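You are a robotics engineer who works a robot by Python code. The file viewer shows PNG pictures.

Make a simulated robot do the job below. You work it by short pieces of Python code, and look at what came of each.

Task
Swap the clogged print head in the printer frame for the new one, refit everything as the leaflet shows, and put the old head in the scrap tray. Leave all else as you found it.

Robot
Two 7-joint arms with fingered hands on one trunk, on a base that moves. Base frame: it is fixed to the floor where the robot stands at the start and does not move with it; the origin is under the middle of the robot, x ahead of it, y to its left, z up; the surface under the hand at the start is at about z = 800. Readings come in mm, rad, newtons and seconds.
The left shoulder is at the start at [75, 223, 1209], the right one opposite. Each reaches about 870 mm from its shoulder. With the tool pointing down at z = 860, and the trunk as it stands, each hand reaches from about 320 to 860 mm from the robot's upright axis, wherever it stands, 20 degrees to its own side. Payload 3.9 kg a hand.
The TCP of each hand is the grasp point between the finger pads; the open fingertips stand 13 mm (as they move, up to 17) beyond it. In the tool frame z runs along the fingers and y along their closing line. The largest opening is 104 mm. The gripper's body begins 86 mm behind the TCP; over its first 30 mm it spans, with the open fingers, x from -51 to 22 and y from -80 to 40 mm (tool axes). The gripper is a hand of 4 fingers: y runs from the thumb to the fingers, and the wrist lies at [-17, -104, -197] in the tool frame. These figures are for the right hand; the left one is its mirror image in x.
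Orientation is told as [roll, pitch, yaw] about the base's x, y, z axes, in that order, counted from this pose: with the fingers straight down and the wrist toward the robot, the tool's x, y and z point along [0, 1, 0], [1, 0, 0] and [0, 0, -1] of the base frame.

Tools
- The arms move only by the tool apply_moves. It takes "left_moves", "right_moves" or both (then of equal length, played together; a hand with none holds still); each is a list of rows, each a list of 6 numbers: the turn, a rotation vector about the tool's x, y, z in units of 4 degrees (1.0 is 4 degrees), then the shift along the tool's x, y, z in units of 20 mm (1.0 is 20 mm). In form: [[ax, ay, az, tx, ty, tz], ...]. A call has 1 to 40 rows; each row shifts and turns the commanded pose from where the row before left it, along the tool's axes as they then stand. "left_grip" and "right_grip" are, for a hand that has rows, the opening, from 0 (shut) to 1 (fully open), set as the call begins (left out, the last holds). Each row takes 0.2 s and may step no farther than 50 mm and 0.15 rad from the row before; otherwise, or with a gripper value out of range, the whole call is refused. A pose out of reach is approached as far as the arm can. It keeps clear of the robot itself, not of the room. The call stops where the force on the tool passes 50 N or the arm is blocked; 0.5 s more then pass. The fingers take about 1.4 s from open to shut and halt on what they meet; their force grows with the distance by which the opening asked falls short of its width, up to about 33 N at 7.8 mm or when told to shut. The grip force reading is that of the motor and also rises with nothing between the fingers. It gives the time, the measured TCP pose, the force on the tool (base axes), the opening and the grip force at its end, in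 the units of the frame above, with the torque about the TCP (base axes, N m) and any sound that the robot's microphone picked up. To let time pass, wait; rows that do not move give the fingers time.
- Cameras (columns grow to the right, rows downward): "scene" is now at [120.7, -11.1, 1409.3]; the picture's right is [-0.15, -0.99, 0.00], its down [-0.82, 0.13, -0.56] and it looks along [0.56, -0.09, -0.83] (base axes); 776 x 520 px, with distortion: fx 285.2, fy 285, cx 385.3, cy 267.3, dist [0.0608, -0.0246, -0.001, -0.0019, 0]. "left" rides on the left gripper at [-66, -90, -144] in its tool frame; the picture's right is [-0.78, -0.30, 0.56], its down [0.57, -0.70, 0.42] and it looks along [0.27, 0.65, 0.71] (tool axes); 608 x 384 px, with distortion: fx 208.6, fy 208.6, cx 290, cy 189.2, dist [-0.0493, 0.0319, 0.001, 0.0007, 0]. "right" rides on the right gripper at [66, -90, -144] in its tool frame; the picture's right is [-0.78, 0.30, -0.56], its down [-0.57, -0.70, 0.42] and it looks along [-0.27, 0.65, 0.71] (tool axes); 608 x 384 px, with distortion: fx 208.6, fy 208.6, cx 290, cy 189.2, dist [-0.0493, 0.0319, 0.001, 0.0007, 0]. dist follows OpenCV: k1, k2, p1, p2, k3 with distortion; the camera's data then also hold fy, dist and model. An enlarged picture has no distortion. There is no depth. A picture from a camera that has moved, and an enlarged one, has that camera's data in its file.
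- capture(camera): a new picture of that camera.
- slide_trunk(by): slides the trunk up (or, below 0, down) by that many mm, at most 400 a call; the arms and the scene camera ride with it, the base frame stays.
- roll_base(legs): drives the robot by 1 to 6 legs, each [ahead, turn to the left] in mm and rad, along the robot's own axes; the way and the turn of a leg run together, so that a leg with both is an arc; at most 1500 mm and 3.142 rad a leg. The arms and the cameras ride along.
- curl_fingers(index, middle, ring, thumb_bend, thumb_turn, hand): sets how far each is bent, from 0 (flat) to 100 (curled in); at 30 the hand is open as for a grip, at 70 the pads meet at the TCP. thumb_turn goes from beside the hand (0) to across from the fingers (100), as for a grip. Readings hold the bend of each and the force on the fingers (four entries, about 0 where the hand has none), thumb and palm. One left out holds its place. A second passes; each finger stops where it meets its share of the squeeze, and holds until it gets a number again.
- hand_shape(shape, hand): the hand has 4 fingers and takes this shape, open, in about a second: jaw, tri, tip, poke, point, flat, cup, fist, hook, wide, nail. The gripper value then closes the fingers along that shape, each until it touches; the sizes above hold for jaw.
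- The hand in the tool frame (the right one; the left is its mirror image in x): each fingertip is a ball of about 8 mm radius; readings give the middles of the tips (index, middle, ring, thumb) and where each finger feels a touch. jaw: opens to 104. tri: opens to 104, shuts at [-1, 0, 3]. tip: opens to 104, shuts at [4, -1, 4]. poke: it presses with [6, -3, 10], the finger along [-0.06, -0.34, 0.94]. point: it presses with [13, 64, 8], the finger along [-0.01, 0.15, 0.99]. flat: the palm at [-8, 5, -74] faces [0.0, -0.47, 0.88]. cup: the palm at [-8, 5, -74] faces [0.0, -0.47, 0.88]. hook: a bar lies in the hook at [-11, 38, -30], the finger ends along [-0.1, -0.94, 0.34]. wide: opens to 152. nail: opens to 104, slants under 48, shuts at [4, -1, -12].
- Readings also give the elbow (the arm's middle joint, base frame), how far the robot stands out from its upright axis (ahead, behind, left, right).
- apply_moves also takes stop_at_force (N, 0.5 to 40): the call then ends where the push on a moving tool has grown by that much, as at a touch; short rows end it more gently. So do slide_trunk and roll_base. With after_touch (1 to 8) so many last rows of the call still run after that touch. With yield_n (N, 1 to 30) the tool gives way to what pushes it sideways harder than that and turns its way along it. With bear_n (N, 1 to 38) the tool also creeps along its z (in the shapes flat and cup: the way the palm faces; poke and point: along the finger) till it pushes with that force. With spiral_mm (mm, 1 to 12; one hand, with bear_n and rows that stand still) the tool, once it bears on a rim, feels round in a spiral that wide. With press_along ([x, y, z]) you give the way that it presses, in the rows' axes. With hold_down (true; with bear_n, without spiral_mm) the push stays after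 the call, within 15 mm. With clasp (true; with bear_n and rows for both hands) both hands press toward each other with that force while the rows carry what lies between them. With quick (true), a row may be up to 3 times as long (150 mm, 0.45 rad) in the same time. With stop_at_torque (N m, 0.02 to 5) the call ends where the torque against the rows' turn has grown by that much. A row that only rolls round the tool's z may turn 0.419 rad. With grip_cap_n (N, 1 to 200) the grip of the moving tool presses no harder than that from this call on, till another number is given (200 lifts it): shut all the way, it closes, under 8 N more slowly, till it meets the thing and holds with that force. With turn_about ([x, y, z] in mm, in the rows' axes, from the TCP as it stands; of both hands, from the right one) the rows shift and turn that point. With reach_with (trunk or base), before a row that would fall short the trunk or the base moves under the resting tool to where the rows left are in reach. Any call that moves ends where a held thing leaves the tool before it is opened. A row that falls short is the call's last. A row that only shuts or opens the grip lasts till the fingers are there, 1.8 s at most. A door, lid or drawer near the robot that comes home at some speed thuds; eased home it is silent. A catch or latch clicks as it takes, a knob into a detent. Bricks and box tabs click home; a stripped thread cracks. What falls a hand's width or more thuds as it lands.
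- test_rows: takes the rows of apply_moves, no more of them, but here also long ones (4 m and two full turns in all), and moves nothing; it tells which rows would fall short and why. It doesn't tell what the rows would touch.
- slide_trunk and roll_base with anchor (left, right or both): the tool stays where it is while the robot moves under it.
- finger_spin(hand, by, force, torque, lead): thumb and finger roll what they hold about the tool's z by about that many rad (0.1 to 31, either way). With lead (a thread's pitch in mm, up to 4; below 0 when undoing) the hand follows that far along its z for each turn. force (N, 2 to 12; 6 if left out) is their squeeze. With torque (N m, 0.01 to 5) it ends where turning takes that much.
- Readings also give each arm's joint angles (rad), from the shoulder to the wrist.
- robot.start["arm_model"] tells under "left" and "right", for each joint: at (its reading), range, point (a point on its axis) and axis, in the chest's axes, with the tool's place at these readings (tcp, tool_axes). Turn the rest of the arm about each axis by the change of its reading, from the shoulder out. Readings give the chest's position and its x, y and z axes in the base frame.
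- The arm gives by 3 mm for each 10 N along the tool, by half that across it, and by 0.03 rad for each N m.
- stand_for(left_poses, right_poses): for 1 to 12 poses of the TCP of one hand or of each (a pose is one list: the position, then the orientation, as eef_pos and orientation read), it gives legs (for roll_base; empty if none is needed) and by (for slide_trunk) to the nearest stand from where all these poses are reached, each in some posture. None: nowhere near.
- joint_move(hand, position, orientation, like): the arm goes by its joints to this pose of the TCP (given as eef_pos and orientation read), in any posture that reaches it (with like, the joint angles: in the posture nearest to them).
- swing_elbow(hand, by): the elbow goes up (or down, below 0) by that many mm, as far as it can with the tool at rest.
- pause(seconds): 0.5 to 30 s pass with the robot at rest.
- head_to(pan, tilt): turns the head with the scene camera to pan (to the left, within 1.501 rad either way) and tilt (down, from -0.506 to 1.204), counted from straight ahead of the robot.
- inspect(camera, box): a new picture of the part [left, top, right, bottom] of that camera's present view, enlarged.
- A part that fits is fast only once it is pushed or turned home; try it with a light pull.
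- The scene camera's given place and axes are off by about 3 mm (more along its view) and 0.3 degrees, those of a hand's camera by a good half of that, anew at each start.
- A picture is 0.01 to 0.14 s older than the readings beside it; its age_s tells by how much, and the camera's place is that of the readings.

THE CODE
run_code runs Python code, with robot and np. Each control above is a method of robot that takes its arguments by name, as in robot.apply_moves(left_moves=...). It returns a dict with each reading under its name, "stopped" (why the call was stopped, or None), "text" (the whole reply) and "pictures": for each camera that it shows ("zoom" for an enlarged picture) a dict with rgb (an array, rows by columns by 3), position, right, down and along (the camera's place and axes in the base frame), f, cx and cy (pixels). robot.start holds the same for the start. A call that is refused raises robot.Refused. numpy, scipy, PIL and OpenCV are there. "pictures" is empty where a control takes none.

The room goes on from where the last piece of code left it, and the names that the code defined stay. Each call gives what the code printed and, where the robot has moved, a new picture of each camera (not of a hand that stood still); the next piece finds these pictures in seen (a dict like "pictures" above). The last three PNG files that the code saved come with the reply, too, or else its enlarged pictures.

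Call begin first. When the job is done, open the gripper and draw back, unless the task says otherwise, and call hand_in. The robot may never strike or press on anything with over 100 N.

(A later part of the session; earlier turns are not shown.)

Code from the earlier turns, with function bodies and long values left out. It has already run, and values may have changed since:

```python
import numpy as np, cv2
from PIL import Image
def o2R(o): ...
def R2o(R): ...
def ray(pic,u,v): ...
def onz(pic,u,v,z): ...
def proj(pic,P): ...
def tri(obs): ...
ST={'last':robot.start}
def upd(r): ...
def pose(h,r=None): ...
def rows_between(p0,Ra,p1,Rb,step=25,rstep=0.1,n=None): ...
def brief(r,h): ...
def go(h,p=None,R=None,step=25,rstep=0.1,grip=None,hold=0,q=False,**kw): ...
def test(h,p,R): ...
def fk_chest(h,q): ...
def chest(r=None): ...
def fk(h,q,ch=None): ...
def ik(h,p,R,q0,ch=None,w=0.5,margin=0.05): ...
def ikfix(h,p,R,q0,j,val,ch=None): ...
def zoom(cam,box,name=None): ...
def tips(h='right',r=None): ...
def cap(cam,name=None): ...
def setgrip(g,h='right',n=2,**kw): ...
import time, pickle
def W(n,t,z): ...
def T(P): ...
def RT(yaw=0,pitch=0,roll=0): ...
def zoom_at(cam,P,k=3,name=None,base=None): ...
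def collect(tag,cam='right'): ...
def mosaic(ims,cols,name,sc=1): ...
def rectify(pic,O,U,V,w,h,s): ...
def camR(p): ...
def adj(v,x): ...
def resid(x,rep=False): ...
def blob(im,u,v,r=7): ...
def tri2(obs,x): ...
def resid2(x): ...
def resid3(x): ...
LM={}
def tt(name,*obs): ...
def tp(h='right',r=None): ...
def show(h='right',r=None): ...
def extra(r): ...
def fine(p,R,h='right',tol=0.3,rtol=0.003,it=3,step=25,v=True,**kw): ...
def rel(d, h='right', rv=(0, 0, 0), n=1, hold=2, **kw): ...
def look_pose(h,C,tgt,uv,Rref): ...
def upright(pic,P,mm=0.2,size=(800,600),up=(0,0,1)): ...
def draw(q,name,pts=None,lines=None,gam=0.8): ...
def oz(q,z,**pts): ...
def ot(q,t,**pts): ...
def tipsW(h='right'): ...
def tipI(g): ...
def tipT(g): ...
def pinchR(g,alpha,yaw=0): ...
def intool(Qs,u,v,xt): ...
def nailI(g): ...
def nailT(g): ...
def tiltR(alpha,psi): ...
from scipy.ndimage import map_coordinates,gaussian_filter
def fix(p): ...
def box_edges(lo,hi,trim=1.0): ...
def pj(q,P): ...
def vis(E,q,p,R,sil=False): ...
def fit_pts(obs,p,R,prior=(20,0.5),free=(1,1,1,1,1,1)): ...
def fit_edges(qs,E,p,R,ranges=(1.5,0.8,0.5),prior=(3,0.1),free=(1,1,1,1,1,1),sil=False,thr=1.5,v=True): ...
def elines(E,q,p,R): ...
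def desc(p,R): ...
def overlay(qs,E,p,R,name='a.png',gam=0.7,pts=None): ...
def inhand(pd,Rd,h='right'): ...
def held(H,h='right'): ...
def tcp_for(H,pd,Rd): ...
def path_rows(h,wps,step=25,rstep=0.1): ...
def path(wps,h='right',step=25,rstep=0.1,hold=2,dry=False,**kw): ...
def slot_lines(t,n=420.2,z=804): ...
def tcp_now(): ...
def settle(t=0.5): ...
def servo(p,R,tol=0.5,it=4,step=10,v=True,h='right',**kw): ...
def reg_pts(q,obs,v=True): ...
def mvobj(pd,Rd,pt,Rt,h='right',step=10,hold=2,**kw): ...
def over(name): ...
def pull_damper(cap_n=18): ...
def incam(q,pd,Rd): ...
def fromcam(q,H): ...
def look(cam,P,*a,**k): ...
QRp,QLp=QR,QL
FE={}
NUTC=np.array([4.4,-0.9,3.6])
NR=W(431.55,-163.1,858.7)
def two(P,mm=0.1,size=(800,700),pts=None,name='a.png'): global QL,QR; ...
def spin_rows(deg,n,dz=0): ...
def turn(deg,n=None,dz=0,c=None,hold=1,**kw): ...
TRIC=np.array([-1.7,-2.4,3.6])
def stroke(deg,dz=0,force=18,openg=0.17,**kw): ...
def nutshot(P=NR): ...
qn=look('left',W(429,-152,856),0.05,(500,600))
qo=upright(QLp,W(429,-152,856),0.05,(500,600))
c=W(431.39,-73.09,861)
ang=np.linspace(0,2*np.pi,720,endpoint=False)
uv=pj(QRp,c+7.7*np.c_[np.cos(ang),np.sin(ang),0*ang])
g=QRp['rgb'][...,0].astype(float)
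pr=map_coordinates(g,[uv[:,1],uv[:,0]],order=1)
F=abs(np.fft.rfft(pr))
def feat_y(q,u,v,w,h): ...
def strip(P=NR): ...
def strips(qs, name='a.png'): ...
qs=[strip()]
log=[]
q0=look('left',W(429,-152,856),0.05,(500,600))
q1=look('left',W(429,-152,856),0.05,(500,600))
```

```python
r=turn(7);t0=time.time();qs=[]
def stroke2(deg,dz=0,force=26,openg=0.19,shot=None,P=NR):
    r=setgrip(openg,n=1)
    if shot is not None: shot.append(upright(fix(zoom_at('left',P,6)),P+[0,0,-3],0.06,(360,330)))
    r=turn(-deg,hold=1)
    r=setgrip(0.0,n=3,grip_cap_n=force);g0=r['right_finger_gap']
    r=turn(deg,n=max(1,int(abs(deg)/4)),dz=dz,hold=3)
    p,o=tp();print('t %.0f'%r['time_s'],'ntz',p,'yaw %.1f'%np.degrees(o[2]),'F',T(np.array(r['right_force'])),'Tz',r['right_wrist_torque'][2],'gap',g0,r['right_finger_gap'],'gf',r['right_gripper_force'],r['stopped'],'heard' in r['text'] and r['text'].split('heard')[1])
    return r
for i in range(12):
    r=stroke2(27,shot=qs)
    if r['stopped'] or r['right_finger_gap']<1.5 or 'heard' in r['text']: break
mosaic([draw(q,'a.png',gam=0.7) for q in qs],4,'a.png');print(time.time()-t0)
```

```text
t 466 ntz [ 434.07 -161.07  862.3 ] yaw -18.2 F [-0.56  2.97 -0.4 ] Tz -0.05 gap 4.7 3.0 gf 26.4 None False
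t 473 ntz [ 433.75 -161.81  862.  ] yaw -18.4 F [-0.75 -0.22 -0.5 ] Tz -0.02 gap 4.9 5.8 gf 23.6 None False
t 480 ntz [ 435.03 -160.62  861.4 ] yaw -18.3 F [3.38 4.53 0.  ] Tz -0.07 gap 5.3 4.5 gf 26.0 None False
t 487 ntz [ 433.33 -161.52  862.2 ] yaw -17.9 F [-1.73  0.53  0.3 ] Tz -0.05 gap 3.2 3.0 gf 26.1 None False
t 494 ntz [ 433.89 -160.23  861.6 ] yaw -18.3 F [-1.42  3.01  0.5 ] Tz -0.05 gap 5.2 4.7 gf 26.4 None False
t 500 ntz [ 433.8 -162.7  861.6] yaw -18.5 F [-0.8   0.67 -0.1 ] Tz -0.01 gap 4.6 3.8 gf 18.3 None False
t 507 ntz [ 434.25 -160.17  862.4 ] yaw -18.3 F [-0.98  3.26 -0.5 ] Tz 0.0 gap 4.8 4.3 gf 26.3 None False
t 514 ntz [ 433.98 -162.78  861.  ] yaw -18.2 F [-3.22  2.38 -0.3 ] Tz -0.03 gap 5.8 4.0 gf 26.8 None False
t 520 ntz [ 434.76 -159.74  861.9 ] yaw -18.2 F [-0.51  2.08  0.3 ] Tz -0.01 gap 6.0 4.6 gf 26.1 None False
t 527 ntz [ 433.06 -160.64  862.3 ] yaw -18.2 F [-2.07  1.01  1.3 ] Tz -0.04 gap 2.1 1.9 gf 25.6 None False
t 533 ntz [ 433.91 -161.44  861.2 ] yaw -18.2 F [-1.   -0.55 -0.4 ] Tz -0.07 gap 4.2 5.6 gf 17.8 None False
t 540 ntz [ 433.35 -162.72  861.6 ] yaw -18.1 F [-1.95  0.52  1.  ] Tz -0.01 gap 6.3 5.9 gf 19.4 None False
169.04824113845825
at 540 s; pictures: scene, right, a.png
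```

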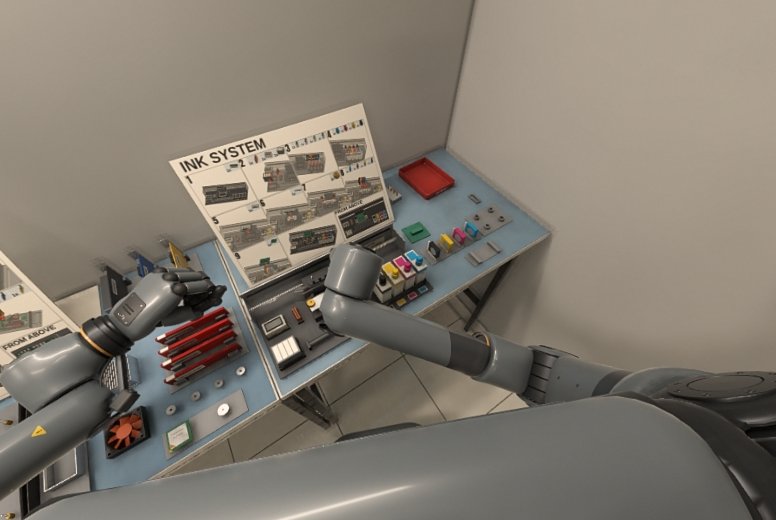

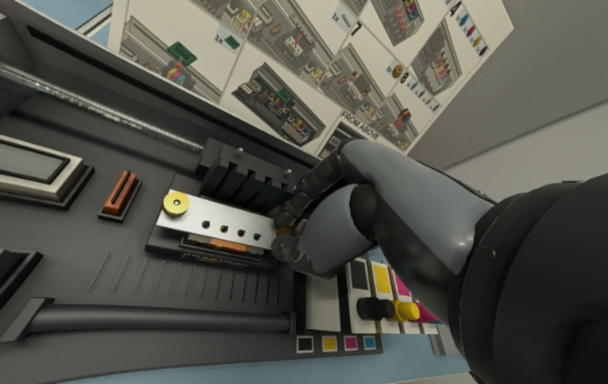

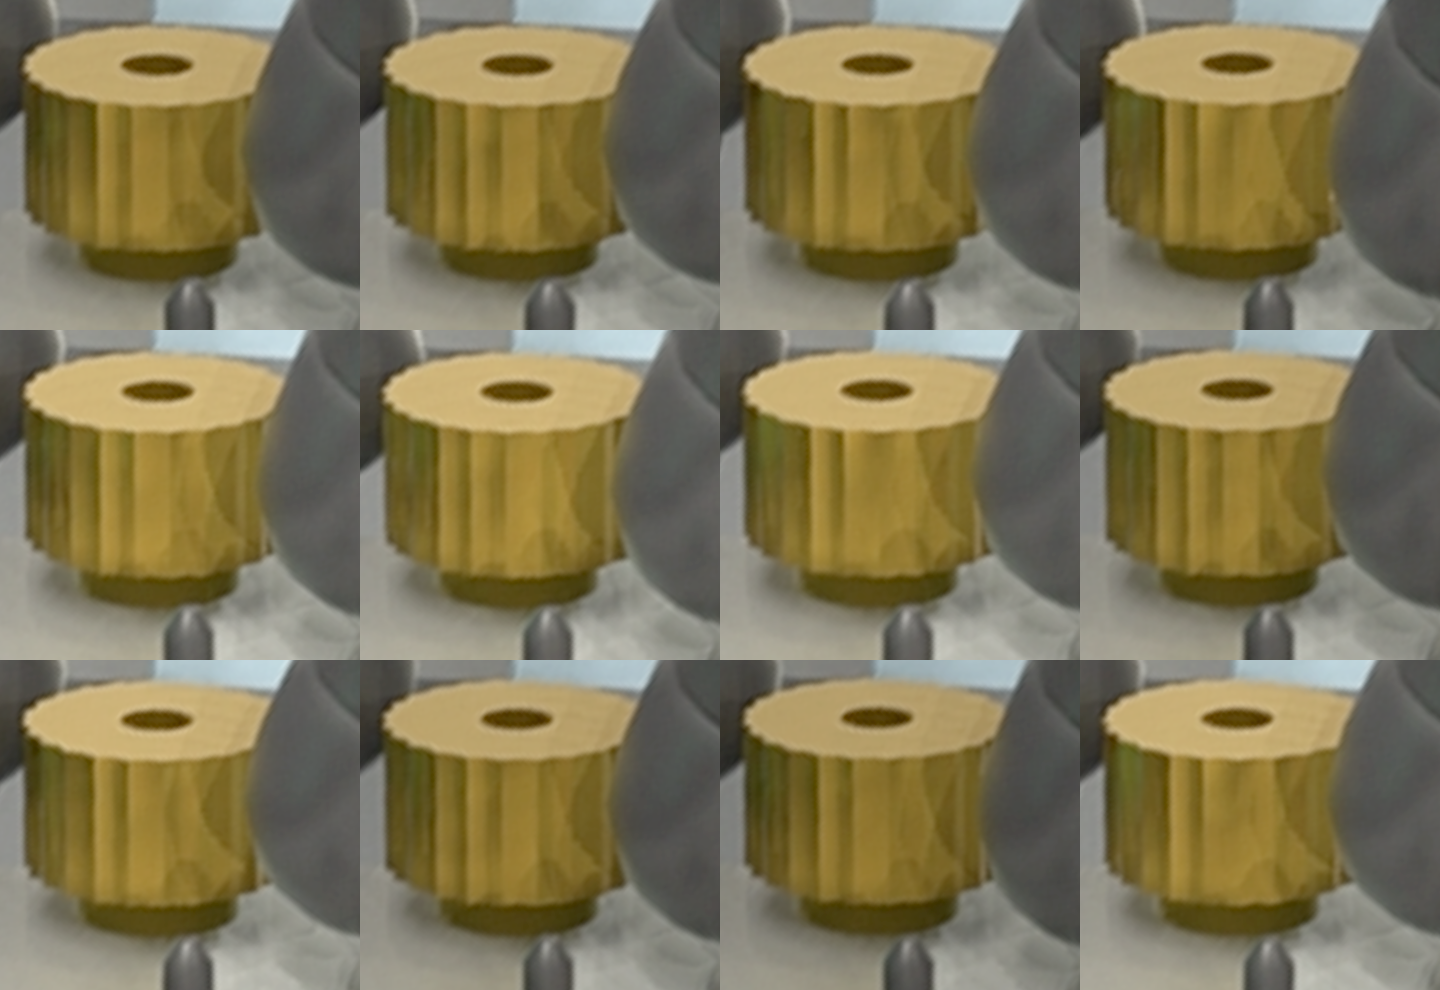

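```python
r=setgrip(0.22,n=2)
qn=look('left',W(429,-152,856),0.05,(500,600))
def match(q0,q1,box,rad=60):
    l,t,r_,b=box;a=cv2.cvtColor(q0['rgb'],cv2.COLOR_RGB2GRAY)[t:b,l:r_];g=cv2.cvtColor(q1['rgb'],cv2.COLOR_RGB2GRAY)
    L,Tt=max(0,l-rad),max(0,t-rad);m=cv2.matchTemplate(g[Tt:b+rad,L:r_+rad],a,cv2.TM_CCOEFF_NORMED);y,x_=np.unravel_index(m.argmax(),m.shape)
    return np.array([x_+L-l,y+Tt-t]),round(float(m.max()),2)
print(match(qo,qn,(180,108,292,152)),match(qo,qn,(195,365,345,560)))
QR=look('right',NR+[0,0,2],0.05,(500,600))
mosaic([draw(qo,'a.png',gam=0.7),draw(qn,'a.png',gam=0.7),draw(QR,'a.png',gam=0.7)],3,'a.png')
```

```text
(array([-26, -21]), 0.99) (array([-30, -18]), 0.96)
at 541 s; pictures: scene, right, a.png
```

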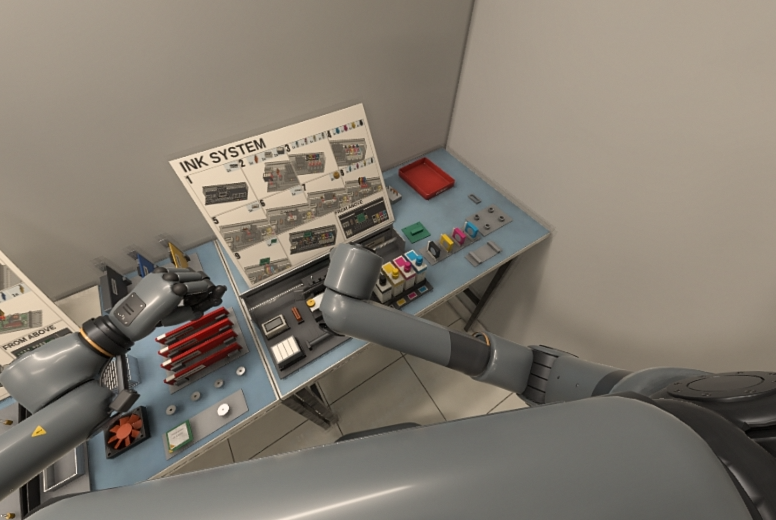

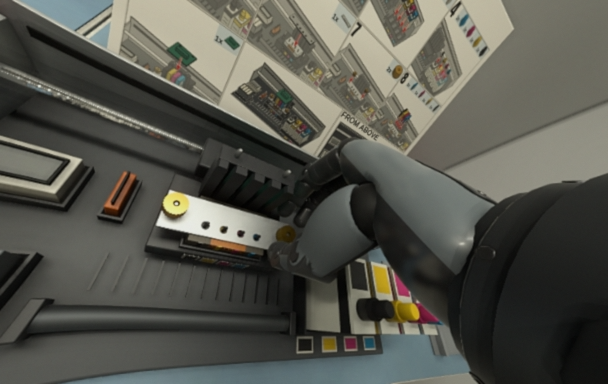

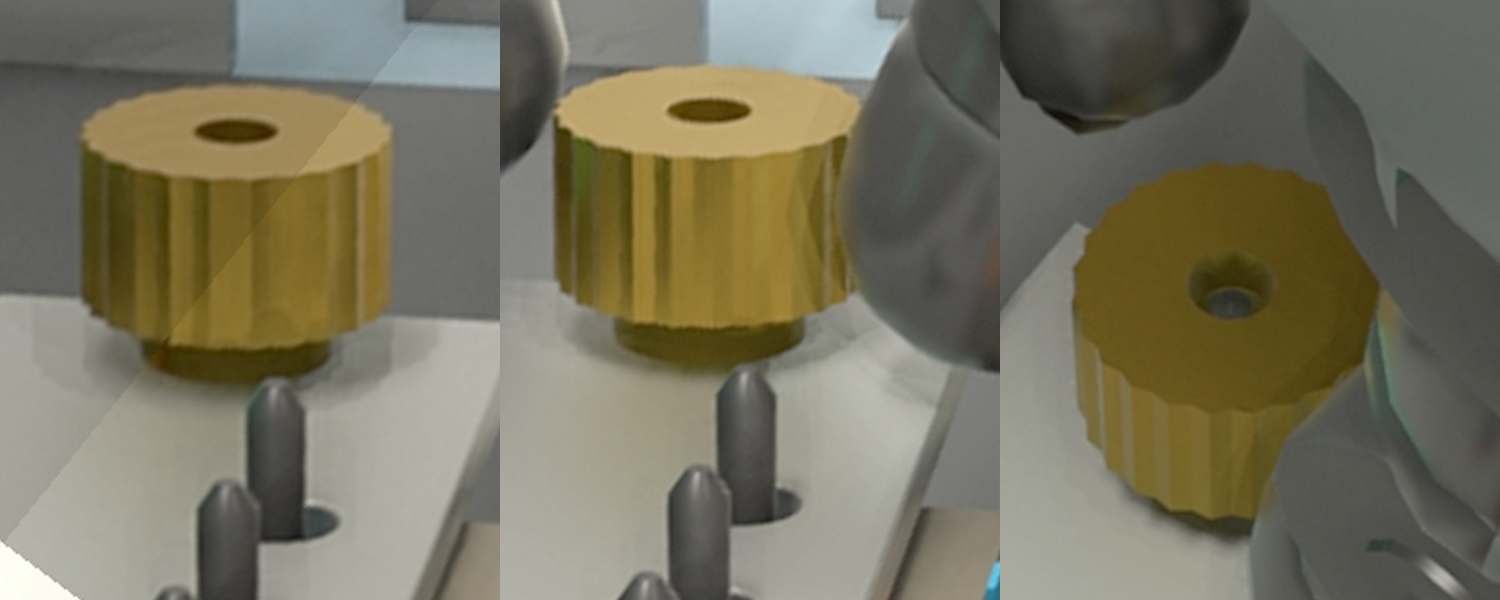

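```python
r=rel((0,0,20),n=2,hold=0)
r=upd(robot.hand_shape(shape='tip',hand='right'));r=setgrip(0.22,n=4,grip_cap_n=8)
Rn=RT(np.radians(-28));pn=W(431.55,-163.1,858.5)-Rn@NUTC
r=path([(pn+[0,0,12],Rn)],step=8,hold=3)
tw=tipsW();two(NR+[0,0,8],pts=[LM['studR'],FE['spC'],FE['spM'],tw[0],tw[3]]);print(T(tw))
```

```text
right ntz [ 428.08 -166.32  873.5 ] ori [0.004, -0.003, -0.488] F [-0.21 -0.24  0.1 ] Tq [-0.01  0.   -0.01] gap 24.0 gf 0.0 ff [0.1, 0.0, 0.0, 0.0, 0.1, 0.0] stop None | right joints allow a turn about the tool's z of: [0.524, -4.712]
[[ 448.11 -167.65  869.79]
 [ 418.93 -173.67  918.94]
 [ 406.91 -190.08  927.65]
 [ 410.42 -157.39  870.64]]
at 546 s; pictures: scene, right, a.png
```

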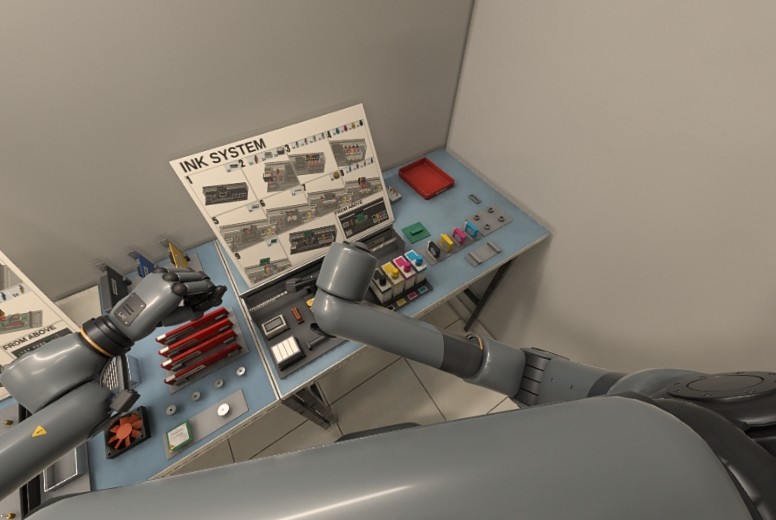

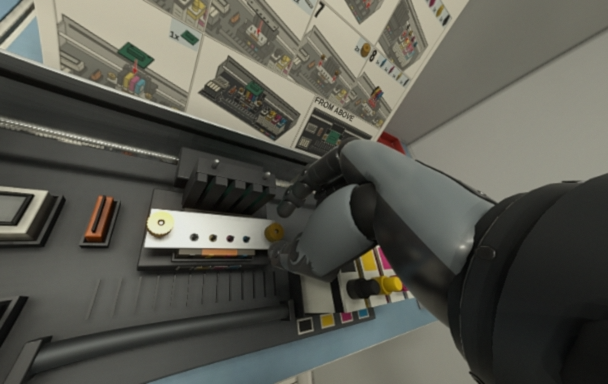

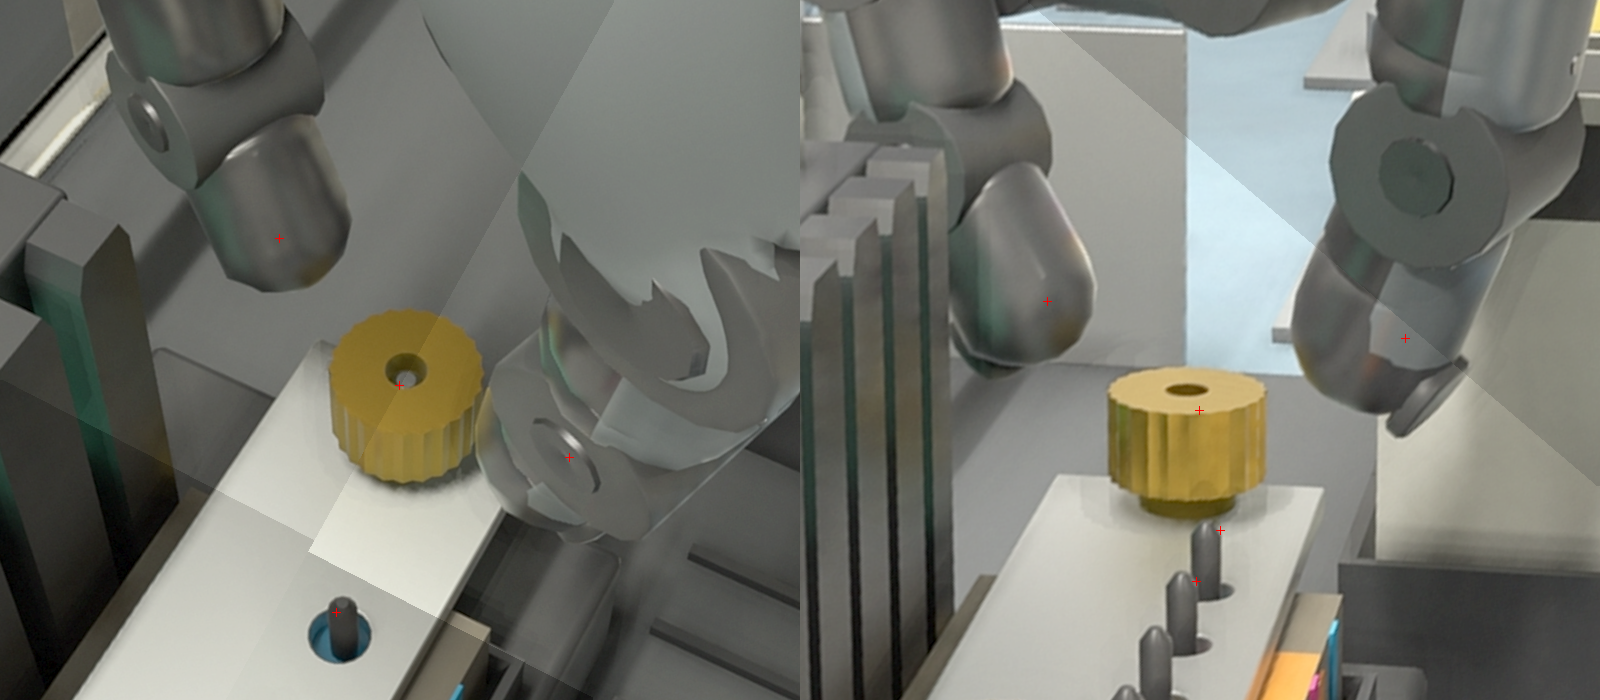

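```python
r=rel((0.9,0,-11.2),n=8,hold=2,stop_at_force=3);show()
r=setgrip(0.0,n=3,grip_cap_n=6);show();print(tips());ims=[nutshot()]
t0=time.time()
r=upd(robot.finger_spin(hand='right',by=-0.8,force=6,lead=-0.5));show();print(tips(),time.time()-t0,r['time_s']);ims.append(nutshot())
mosaic(ims,2,'a.png')
```

```text
right ntz [ 429.8  -167.39  861.9 ] ori [0.004, -0.003, -0.488] F [-0.57 -0.3   0.2 ] Tq [0.01 0.02 0.02] gap 24.0 gf 0.2 ff [0.0, 0.1, 0.1, 0.0, 0.0, 0.0] stop None | right joints allow a turn about the tool's z of: [0.698, -4.538]
right ntz [ 430.85 -168.73  861.  ] ori [0.004, -0.005, -0.488] F [-0.23 -1.54 -0.5 ] Tq [-0.03  0.01 -0.06] gap 13.1 gf 3.4 ff [3.4, 0.1, 0.1, 0.0, 2.9, 0.0] stop None | right joints allow a turn about the tool's z of: [0.698, -4.538]
[[  8.   12.9   4.3]
 [-10.9  -3.2 -54.7]
 [-30.4  -7.  -60.4]
 [ -0.8 -15.6   2.6]]
right ntz [ 439.45 -167.01  874.5 ] ori [0.032, -0.025, 0.02] F [-0.67 -0.04  1.3 ] Tq [ 0.01  0.03 -0.05] gap 27.4 gf 5.4 ff [1.2, 0.0, 0.0, 0.0, 0.9, 0.1] stop the grip shut on nothing | heard: pop / fingers rolled: -0.785 / strokes: 1 / stopped: the grip shut on nothing
[[  8.8  24.6   3.7]
 [-11.1  -3.  -55.4]
 [-30.   -5.8 -61.6]
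 [  0.9 -12.6   1.9]] 66.42629313468933 598.2
at 598 s; pictures: scene, right, a.png
```

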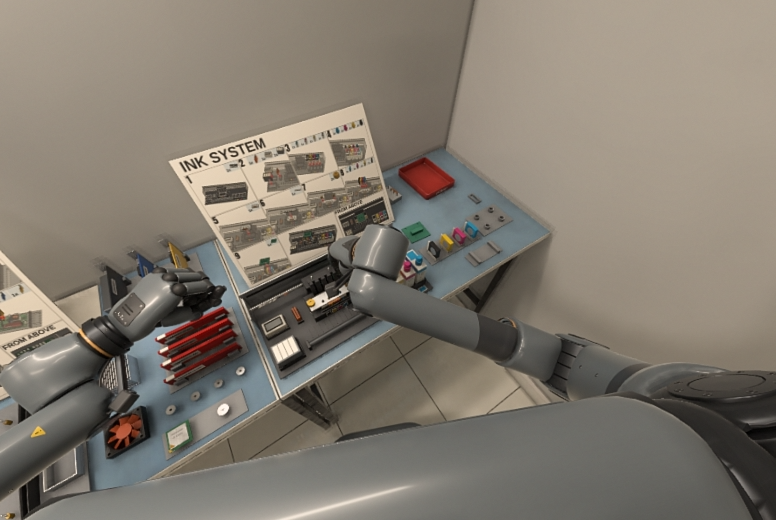

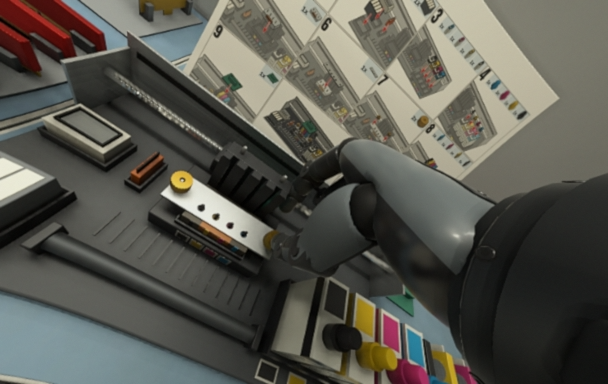

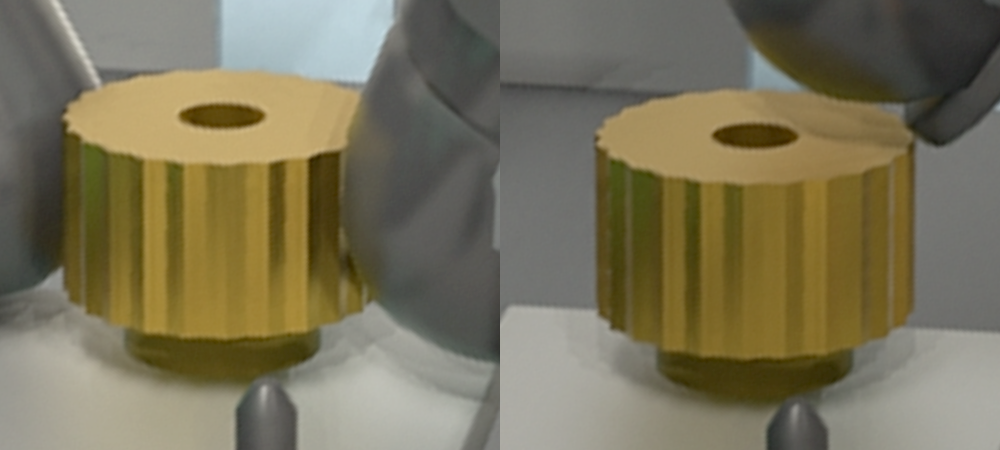

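```python
print(r['text'][-900:])
r=setgrip(0.36,n=3);show()
r=rel((-2,-6,4),n=3,hold=0,stop_at_force=5);show()
r=rel((0,0,45),n=4,hold=0);show()
r=path([(W(465,-200,930),RT(-0.1))],step=25)
QR=look('right',W(432,-118,850),0.14,(900,600),'a.png',pts=list(LM.values())[:4],gam=0.7)
QL=look('left',W(432,-118,850),0.11,(900,700),'b.png',pts=list(LM.values())[:4],gam=0.7)
```

```text
, -0.025, 0.43]
right_force: [-0.6, -0.3, 1.3]
right_mean force: [0.31, -0.9, 0.49]
right_wrist_torque: [0.0, 0.03, -0.05]
right_finger_gap: 27.4
right_gripper_force: 5.4
right_shape: tip
right_bend: [58.0, 99.0, 100.0, 63.0, 100.0]
right_finger forces: [1.2, 0.0, 0.0, 0.0, 0.9, 0.1]
right_fingertips: [[8.8, 24.6, 3.7], [-11.1, -3.0, -55.4], [-30.0, -5.8, -61.6], [0.9, -12.6, 1.9]]
right_touch: [[16.5, 33.2, -12.9], -, -, [1.8, -15.6, 12.0]]
right_joint angles: [0.342, 0.435, -0.915, 2.105, 0.136, -1.375, 0.737]
right_elbow: [189.8, -318.1, 957.7]
trunk travel left (down, up): [-661.0, 279.0]
robot x, y, heading: [5.7, -0.4, -0.001]
stands out: [521.0, 235.0, 575.0, 388.0]
chest position: [-0.1, -0.3, 1206.9]
chest axes: [[1.0, 0.0, -0.0001], [0.0, 1.0, 0.0], [0.0001, 0.0, 1.0]]
head pan, tilt: [-0.157, 0.976]
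heard: pop
fingers rolled: -0.785
strokes: 1
stopped: the grip shut on nothing
right ntz [ 439.37 -167.19  874.3 ] ori [0.032, -0.025, 0.022] F [-1.22 -1.54  0.1 ] Tq [0.01 0.03 0.  ] gap 36.6 gf 0.0 ff [1.2, 0.0, 0.1, 0.1, 0.0, 0.0] stop None | right joints allow a turn about the tool's z of: [1.222, -4.014]
right ntz [ 437.27 -171.52  876.6 ] ori [0.034, -0.025, 0.022] F [-0.01  0.22  0.2 ] Tq [0.01 0.01 0.02] gap 36.9 gf 0.0 ff [0.0, 0.0, 0.0, 0.0, 0.0, 0.0] stop None | right joints allow a turn about the tool's z of: [1.222, -4.014]
right ntz [ 437.27 -172.28  923.3 ] ori [0.032, -0.025, 0.022] F [ 0.55  0.52 -0.2 ] Tq [ 0.01 -0.01  0.  ] gap 36.3 gf 0.1 ff [0.0, 0.1, 0.1, 0.0, 0.1, 0.0] stop None | right joints allow a turn about the tool's z of: [0.873, -4.189]
right ntz [ 463.94 -199.46  929.6 ] ori [0.002, 0.002, -0.097] F [ 1.28 -0.56  0.5 ] Tq [0.   0.   0.02] gap 36.3 gf 0.0 ff [0.0, 0.0, 0.0, 0.1, 0.1, 0.1] stop None | right joints allow a turn about the tool's z of: [0.873, -4.014]
at 605 s; pictures: scene, right, a.png, b.png
```

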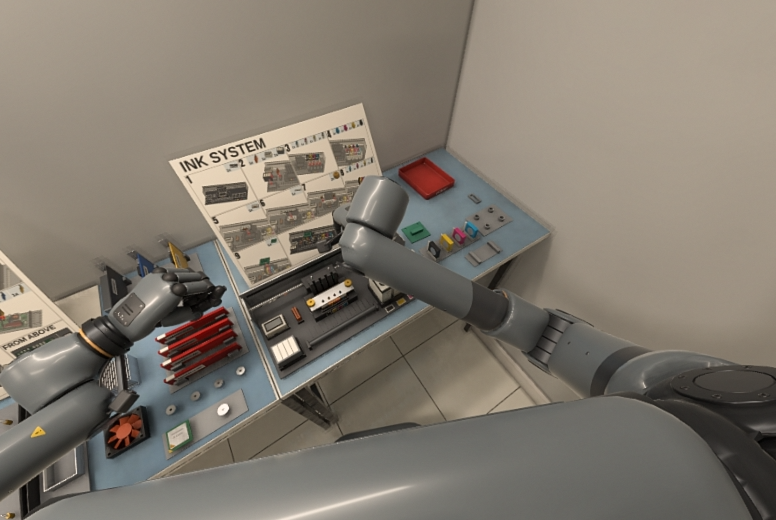

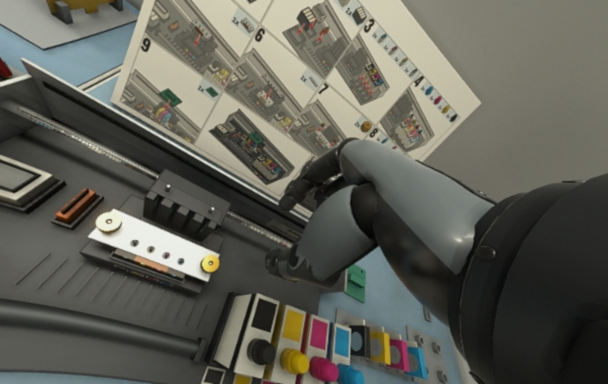

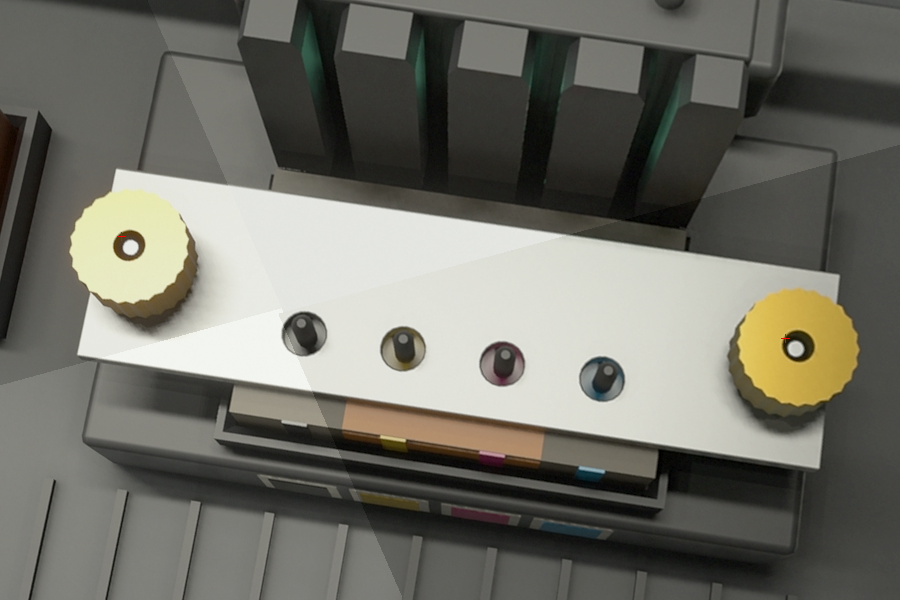

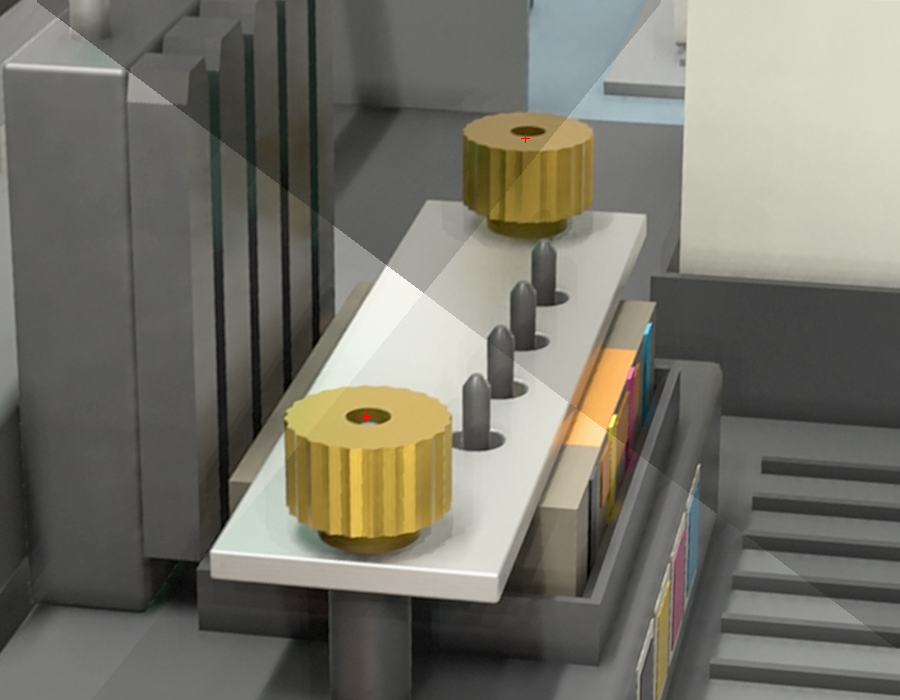

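```python
r=upd(robot.hand_shape(shape='tri',hand='right'));r=setgrip(0.2,n=4,grip_cap_n=12)
Rn=RT(np.radians(-30));pn=W(431.55,-163.1,858.5)-Rn@TRIC
r=path([(pn+[0,0,50],Rn),(pn+[0,0,12],Rn)],step=12,hold=3)
r=rel((0,0,-11.5),n=8,hold=2,stop_at_force=3);show()
r=setgrip(0.0,n=4,grip_cap_n=12);show();print(tips())
r=rel((0,0,6),n=6,hold=2,stop_at_force=5);show()
two(NR+[0,0,5],0.08,(700,600))
```

```text
right ntz [ 435.38 -163.82  873.9 ] ori [-0.003, -0.002, -0.53] F [-0.34  0.47  0.  ] Tq [-0.04 -0.01  0.03] gap 21.0 gf 0.0 ff [0.0, 0.0, 0.0, 0.0, 0.1, 0.0] stop None | right joints allow a turn about the tool's z of: [0.524, -4.712]
right ntz [ 435.7  -163.09  863.1 ] ori [-0.003, -0.002, -0.53] F [-0.93  0.62 -0.1 ] Tq [0.03 0.05 0.01] gap 21.0 gf 0.0 ff [0.0, 0.0, 0.0, 0.0, 0.7, 0.1] stop None | right joints allow a turn about the tool's z of: [0.524, -4.712]
right ntz [ 435.83 -163.04  863.1 ] ori [-0.003, -0.002, -0.53] F [-0.12  0.49  0.8 ] Tq [-0.    0.02  0.03] gap 6.8 gf 8.3 ff [3.3, 4.8, 0.0, 0.0, 8.6, 0.0] stop None | right joints allow a turn about the tool's z of: [0.524, -4.712]
[[  6.7   7.2   4.3]
 [-10.6   6.8   4.6]
 [-29.6  -7.9 -63.4]
 [  0.2 -17.2   3.2]]
right ntz [ 435.24 -162.89  863.  ] ori [-0.003, -0.002, -0.53] F [-1.84  0.04 -2.  ] Tq [ 0.02 -0.05  0.02] gap 4.7 gf 12.5 ff [4.3, 7.2, 0.1, 0.0, 11.7, 0.0] stop stopped in row 4 (right hand): the force on the tool changed by as much as was asked; the commanded pose now lies on the row's line, as far along as the tool got | right joints allow a turn about the tool's z of: [0.524, -4.712] / stopped in row 4 (right hand): the force on the tool changed by as much as was asked; the commanded pose now lies on the row's line, as far along as the tool got
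at 617 s; pictures: scene, right, a.png
```

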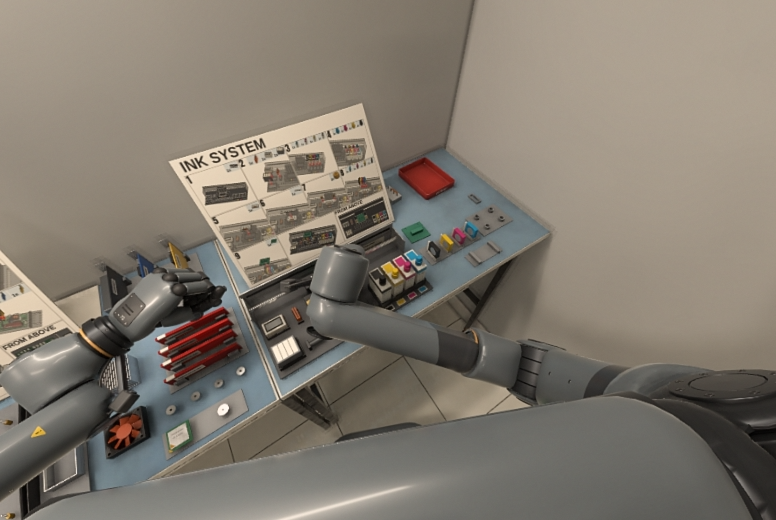

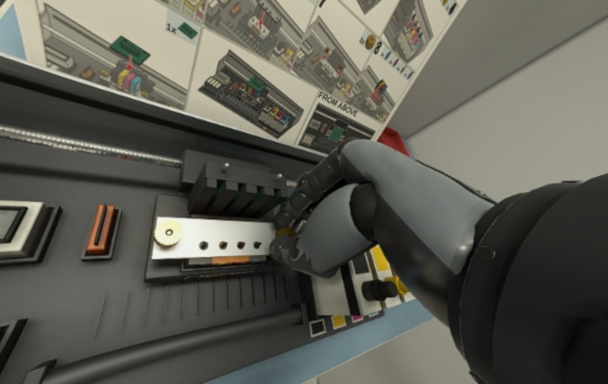

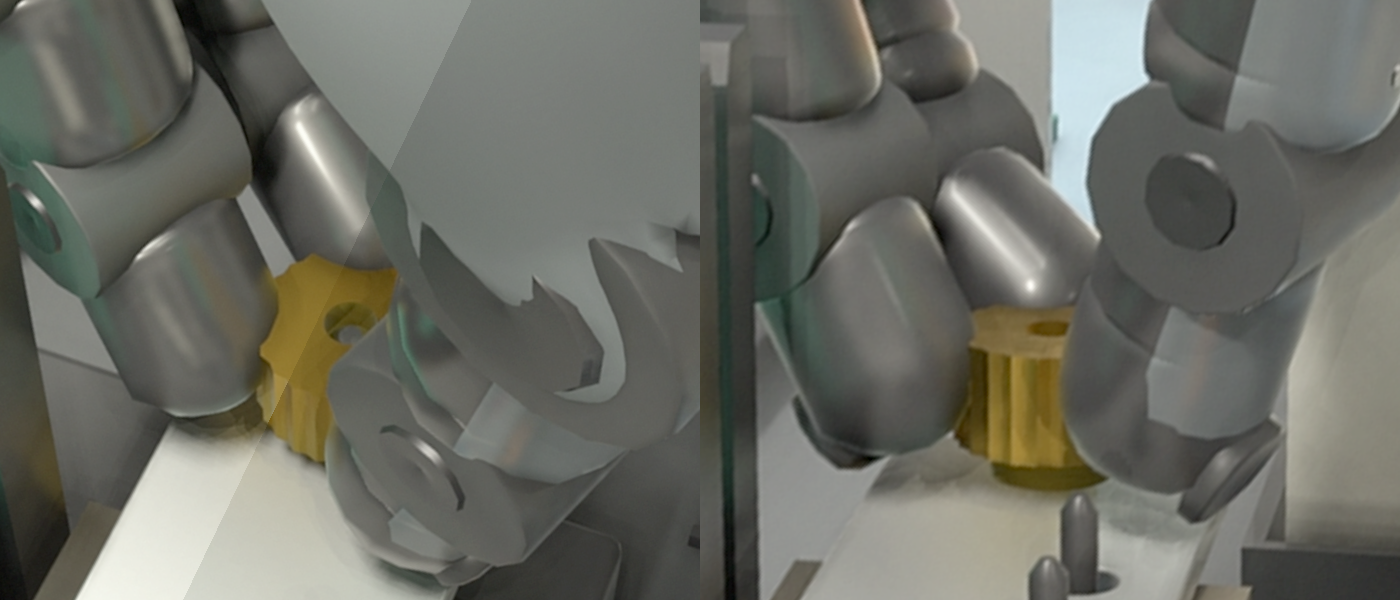

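```python
def yaw(): return np.degrees(tp()[1][2])
def stroke3(deg,dz=0,force=24,openg=0.18,v=True,**kw):
    c=[float(TRIC[0]),float(TRIC[1]),0.]
    n=int(np.ceil(abs(deg)/8.4))
    r=upd(robot.apply_moves(right_moves=[[0]*6]+spin_rows(-deg,n),right_grip=openg,turn_about=c))
    if r['stopped']: show();return r
    n=int(np.ceil(abs(deg)/6))
    r=upd(robot.apply_moves(right_moves=[[0]*6]*2+spin_rows(deg,n,dz),right_grip=0.0,grip_cap_n=force,turn_about=c,**kw))
    p,o=tp()
    if v: print('t %.0f'%r['time_s'],'ntz',p,'yaw %.1f'%np.degrees(o[2]),'F',T(np.array(r['right_force'])),'Tz',r['right_wrist_torque'][2],'gap',r['right_finger_gap'],'gf',r['right_gripper_force'],r['stopped'],'heard' in r['text'] and r['text'].split('heard')[1][:30])
    return r
def nut_rise(P=W(429,-152,856)):
    qn=look('left',P,0.05,(500,600));a,s=match(qo,qn,(180,108,292,152),120);b,s2=match(qo,qn,(240,365,315,440),60)
    print('rise mm',round((b[1]-a[1])*0.05*1.03/0.95,2),s,s2);return qn
r=rel((-1,0,-0.8),n=1,hold=0);r=turn(-16-yaw());t0=time.time()
for i in range(10):
    r=stroke3(38,dz=0.03)
    if r['stopped'] or r['right_finger_gap']<1.0 or 'heard' in r['text']: break
r=setgrip(0.2,n=1);qn=nut_rise();draw(qn,'a.png',gam=0.7);print(time.time()-t0)
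```

```text
t 624 ntz [ 432.49 -162.46  862.3 ] yaw -16.1 F [-0.23  0.97 -0.3 ] Tz -0.01 gap 3.5 gf 16.9 None False
t 629 ntz [ 433.55 -162.27  862.6 ] yaw -15.9 F [1.37 2.89 1.  ] Tz -0.06 gap 3.3 gf 24.5 None False
t 634 ntz [ 431.66 -162.86  861.7 ] yaw -16.2 F [-1.5   1.31  0.5 ] Tz -0.02 gap 5.0 gf 23.7 None False
t 639 ntz [ 432.81 -162.71  862.9 ] yaw -16.3 F [-2.95  1.5  -0.5 ] Tz -0.01 gap 3.8 gf 23.8 None False
t 645 ntz [ 434.86 -163.27  863.2 ] yaw -16.0 F [1.91 0.37 0.6 ] Tz -0.02 gap 4.6 gf 20.7 None False
t 650 ntz [ 433.98 -161.03  863.6 ] yaw -16.2 F [-1.54  1.22 -0.5 ] Tz 0.01 gap 4.3 gf 20.6 None False
t 655 ntz [ 433.87 -161.53  862.8 ] yaw -16.1 F [-2.    2.18  0.5 ] Tz -0.04 gap 2.0 gf 24.2 None False
t 660 ntz [ 432.65 -163.84  863.8 ] yaw -16.0 F [-2.36 -0.17 -0.5 ] Tz -0.01 gap 4.2 gf 17.4 None False
t 666 ntz [ 434.22 -162.23  862.9 ] yaw -16.0 F [-0.96 -1.22 -1.2 ] Tz 0.0 gap 3.3 gf 16.6 None False
t 672 ntz [ 432.13 -165.79  862.9 ] yaw -16.6 F [-5.26 -4.58 -0.1 ] Tz 0.01 gap 1.0 gf 24.3 None False
rise mm 0.81 0.99 0.8
81.25575089454651
at 674 s; pictures: scene, right, a.png
```

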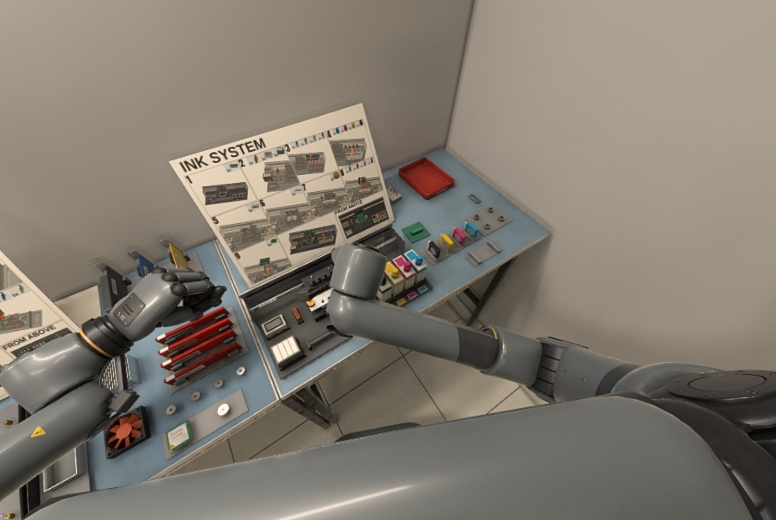

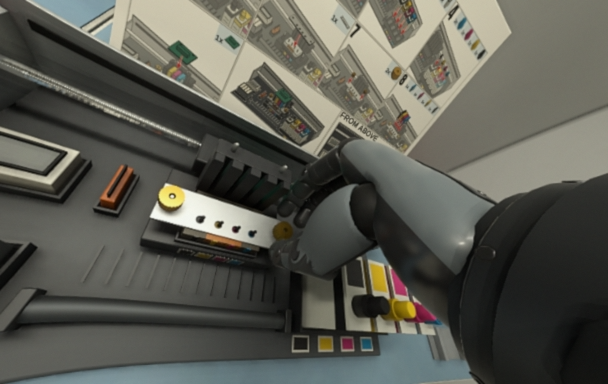

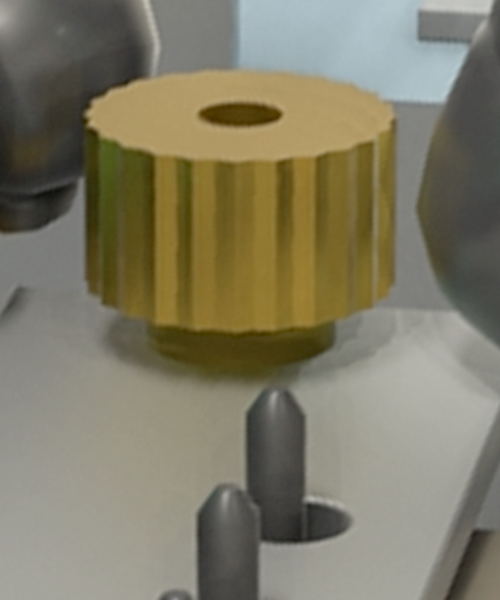

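```python
def pulltest(h=3.0,f=4):
    z0=tp()[0][2];r=rel((0,0,h),n=3,hold=1,stop_at_force=f);Fz=r['right_force'][2]
    free=(not r['stopped']) and Fz>-1.8 and r['right_finger_gap']>1
    print('  pull: free' if free else '  pull: held',round(tp()[0][2]-z0,1),Fz,'heard' in r['text'] and r['text'].split('heard')[1][:30])
    return free,r
def recentre(Pn,zt,hist):
    e=np.mean(hist,0)-np.r_[Pn[:2],zt];print('  mean err',e)
    if np.linalg.norm(e)>0.9: rel(tuple(-e*0.8),n=1,hold=0)
def nutpos():
    p,R=pose('right');return T(p+R@TRIC)
def unscrew(Pn,z,groups,deg=38,per=4,dz=0.09):
    for g in range(groups):
        hist=[]
        for i in range(per):
            r=stroke3(deg,dz=dz);z+=dz;hist.append(nutpos())
            if r['stopped'] or r['right_finger_gap']<0.5: return 'stop',z
        free,r=pulltest()
        if free: return 'free',z
        r=setgrip(0.18,n=1)
        if not 'stopped in' in extra(ST['last']): pass
        hist=np.array(hist);hist[:,2]=nutpos()[2]
        recentre(T(Pn),z,hist)
    return 'more',z
r=rel((1,2,0),n=1,hold=0)
res,zR=unscrew(NR,859.6,3);print(res,zR)
if res!='free': qn=look('left',W(429,-152,858),0.05,(500,600),'a.png')
```

```text
t 680 ntz [ 434.12 -159.46  862.6 ] yaw -16.0 F [-3.84  3.2   0.6 ] Tz -0.07 gap 4.6 gf 23.7 None False
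t 686 ntz [ 432.94 -161.67  862.6 ] yaw -15.8 F [-3.62 -0.06  0.5 ] Tz -0.03 gap 6.0 gf 24.0 None False
t 692 ntz [ 433.71 -165.17  862.1 ] yaw -16.5 F [-5.67 -9.53  0.5 ] Tz 0.02 gap 4.0 gf 23.9 None False
t 698 ntz [ 433.85 -159.56  863.3 ] yaw -16.1 F [-1.32  1.99  0.2 ] Tz -0.06 gap 5.2 gf 24.1 None False
  pull: held -1.0 -0.4 False
  mean err [-0.67  0.64 -0.67]
t 706 ntz [ 433.76 -160.28  863.1 ] yaw -15.9 F [-2.89  1.37  0.5 ] Tz -0.08 gap 5.6 gf 24.2 None False
t 711 ntz [ 433.83 -160.86  862.7 ] yaw -16.0 F [-3.02  0.33  0.5 ] Tz 0.0 gap 6.7 gf 24.1 None False
t 716 ntz [ 432.17 -160.68  863.3 ] yaw -16.0 F [-4.22 -0.67 -0.1 ] Tz -0.07 gap 5.9 gf 24.1 None False
t 722 ntz [ 432.57 -159.    864.1 ] yaw -16.2 F [-3.57  3.08 -0.2 ] Tz -0.08 gap 7.0 gf 24.4 None False
  pull: held 0.0 0.2 False
  mean err [-1.24  1.92 -0.03]
t 730 ntz [ 432.13 -162.52  862.6 ] yaw -15.8 F [-5.94 -3.63  1.  ] Tz 0.01 gap 5.9 gf 23.8 None False
t 736 ntz [ 432.48 -160.71  863.  ] yaw -15.7 F [-3.98 -0.12 -0.1 ] Tz 0.0 gap 5.9 gf 23.7 None False
t 741 ntz [ 432.47 -160.49  862.5 ] yaw -16.0 F [-4.06 -1.07  0.2 ] Tz 0.01 gap 6.6 gf 24.2 None False
t 747 ntz [ 431.9  -158.28  863.1 ] yaw -16.0 F [-2.95 -0.02  1.  ] Tz -0.04 gap 6.3 gf 24.0 None False
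  pull: held 0.1 0.2 False
  mean err [-2.08  1.63 -0.47]
more 860.6800000000004
at 750 s; pictures: scene, right, a.png
```

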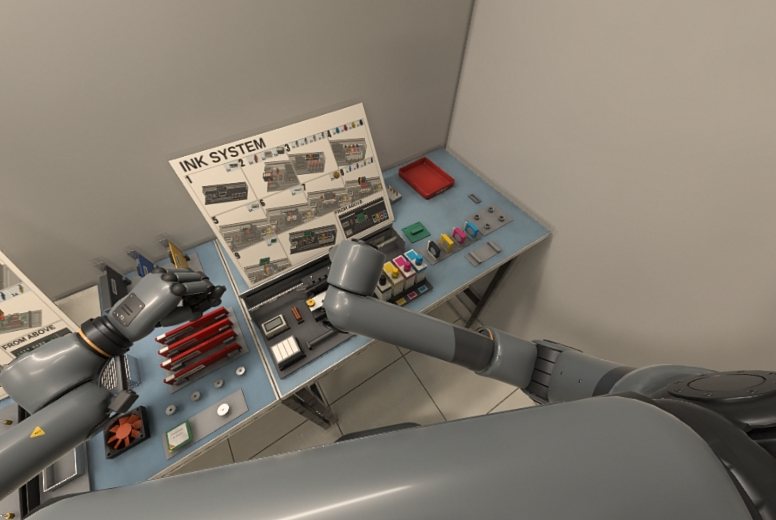

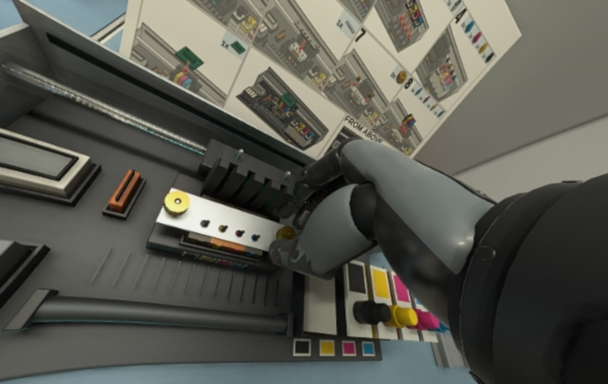

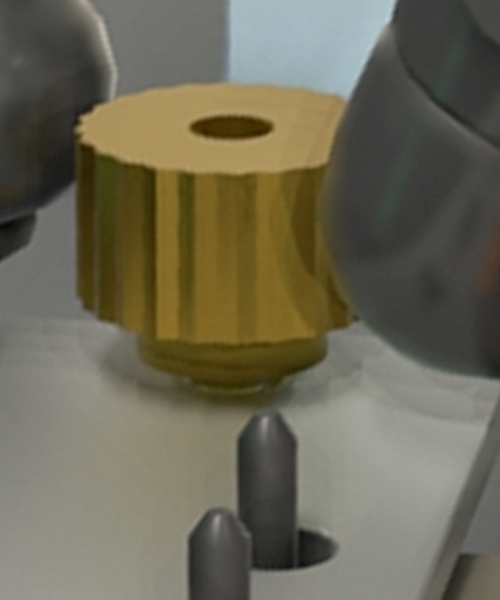

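```python
r=turn(-14);r=go('right',W(431.55,-163.1,860.3)-pose('right')[1]@TRIC,pose('right')[1],hold=2,q=True);show()
r=setgrip(0.0,n=4,grip_cap_n=14);show();print(tips())
r=rel((0,0,3),n=3,hold=3);show()
two(NR+[0,0,5],0.08,(700,600))
```

```text
right ntz [ 436.44 -162.65  864.6 ] ori [0.005, 0.004, -0.52] F [-1.09  2.   -0.8 ] Tq [-0.01  0.01 -0.07] gap 20.2 gf 0.0 ff [0.1, 0.1, 0.1, 0.0, 0.6, 0.0] stop None | right joints allow a turn about the tool's z of: [0.524, -4.712]
right ntz [ 436.27 -162.79  864.3 ] ori [0.003, 0.004, -0.52] F [-0.16 -0.37  0.3 ] Tq [ 0.01 -0.01  0.01] gap 7.7 gf 9.6 ff [2.8, 5.2, 0.0, 0.0, 7.9, 0.1] stop None | right joints allow a turn about the tool's z of: [0.524, -4.712]
[[  6.9   6.4   3.1]
 [-10.8   6.7   3.4]
 [-30.4  -7.2 -62.3]
 [  0.3 -17.5   1.9]]
right ntz [ 435.43 -162.97  866.3 ] ori [0.005, 0.004, -0.52] F [-0.65  0.5  -5.2 ] Tq [-0.01 -0.03 -0.04] gap 4.8 gf 14.6 ff [4.7, 7.0, 0.0, 0.0, 11.7, 0.0] stop None | right joints allow a turn about the tool's z of: [0.524, -4.712]
at 755 s; pictures: scene, right, a.png
```

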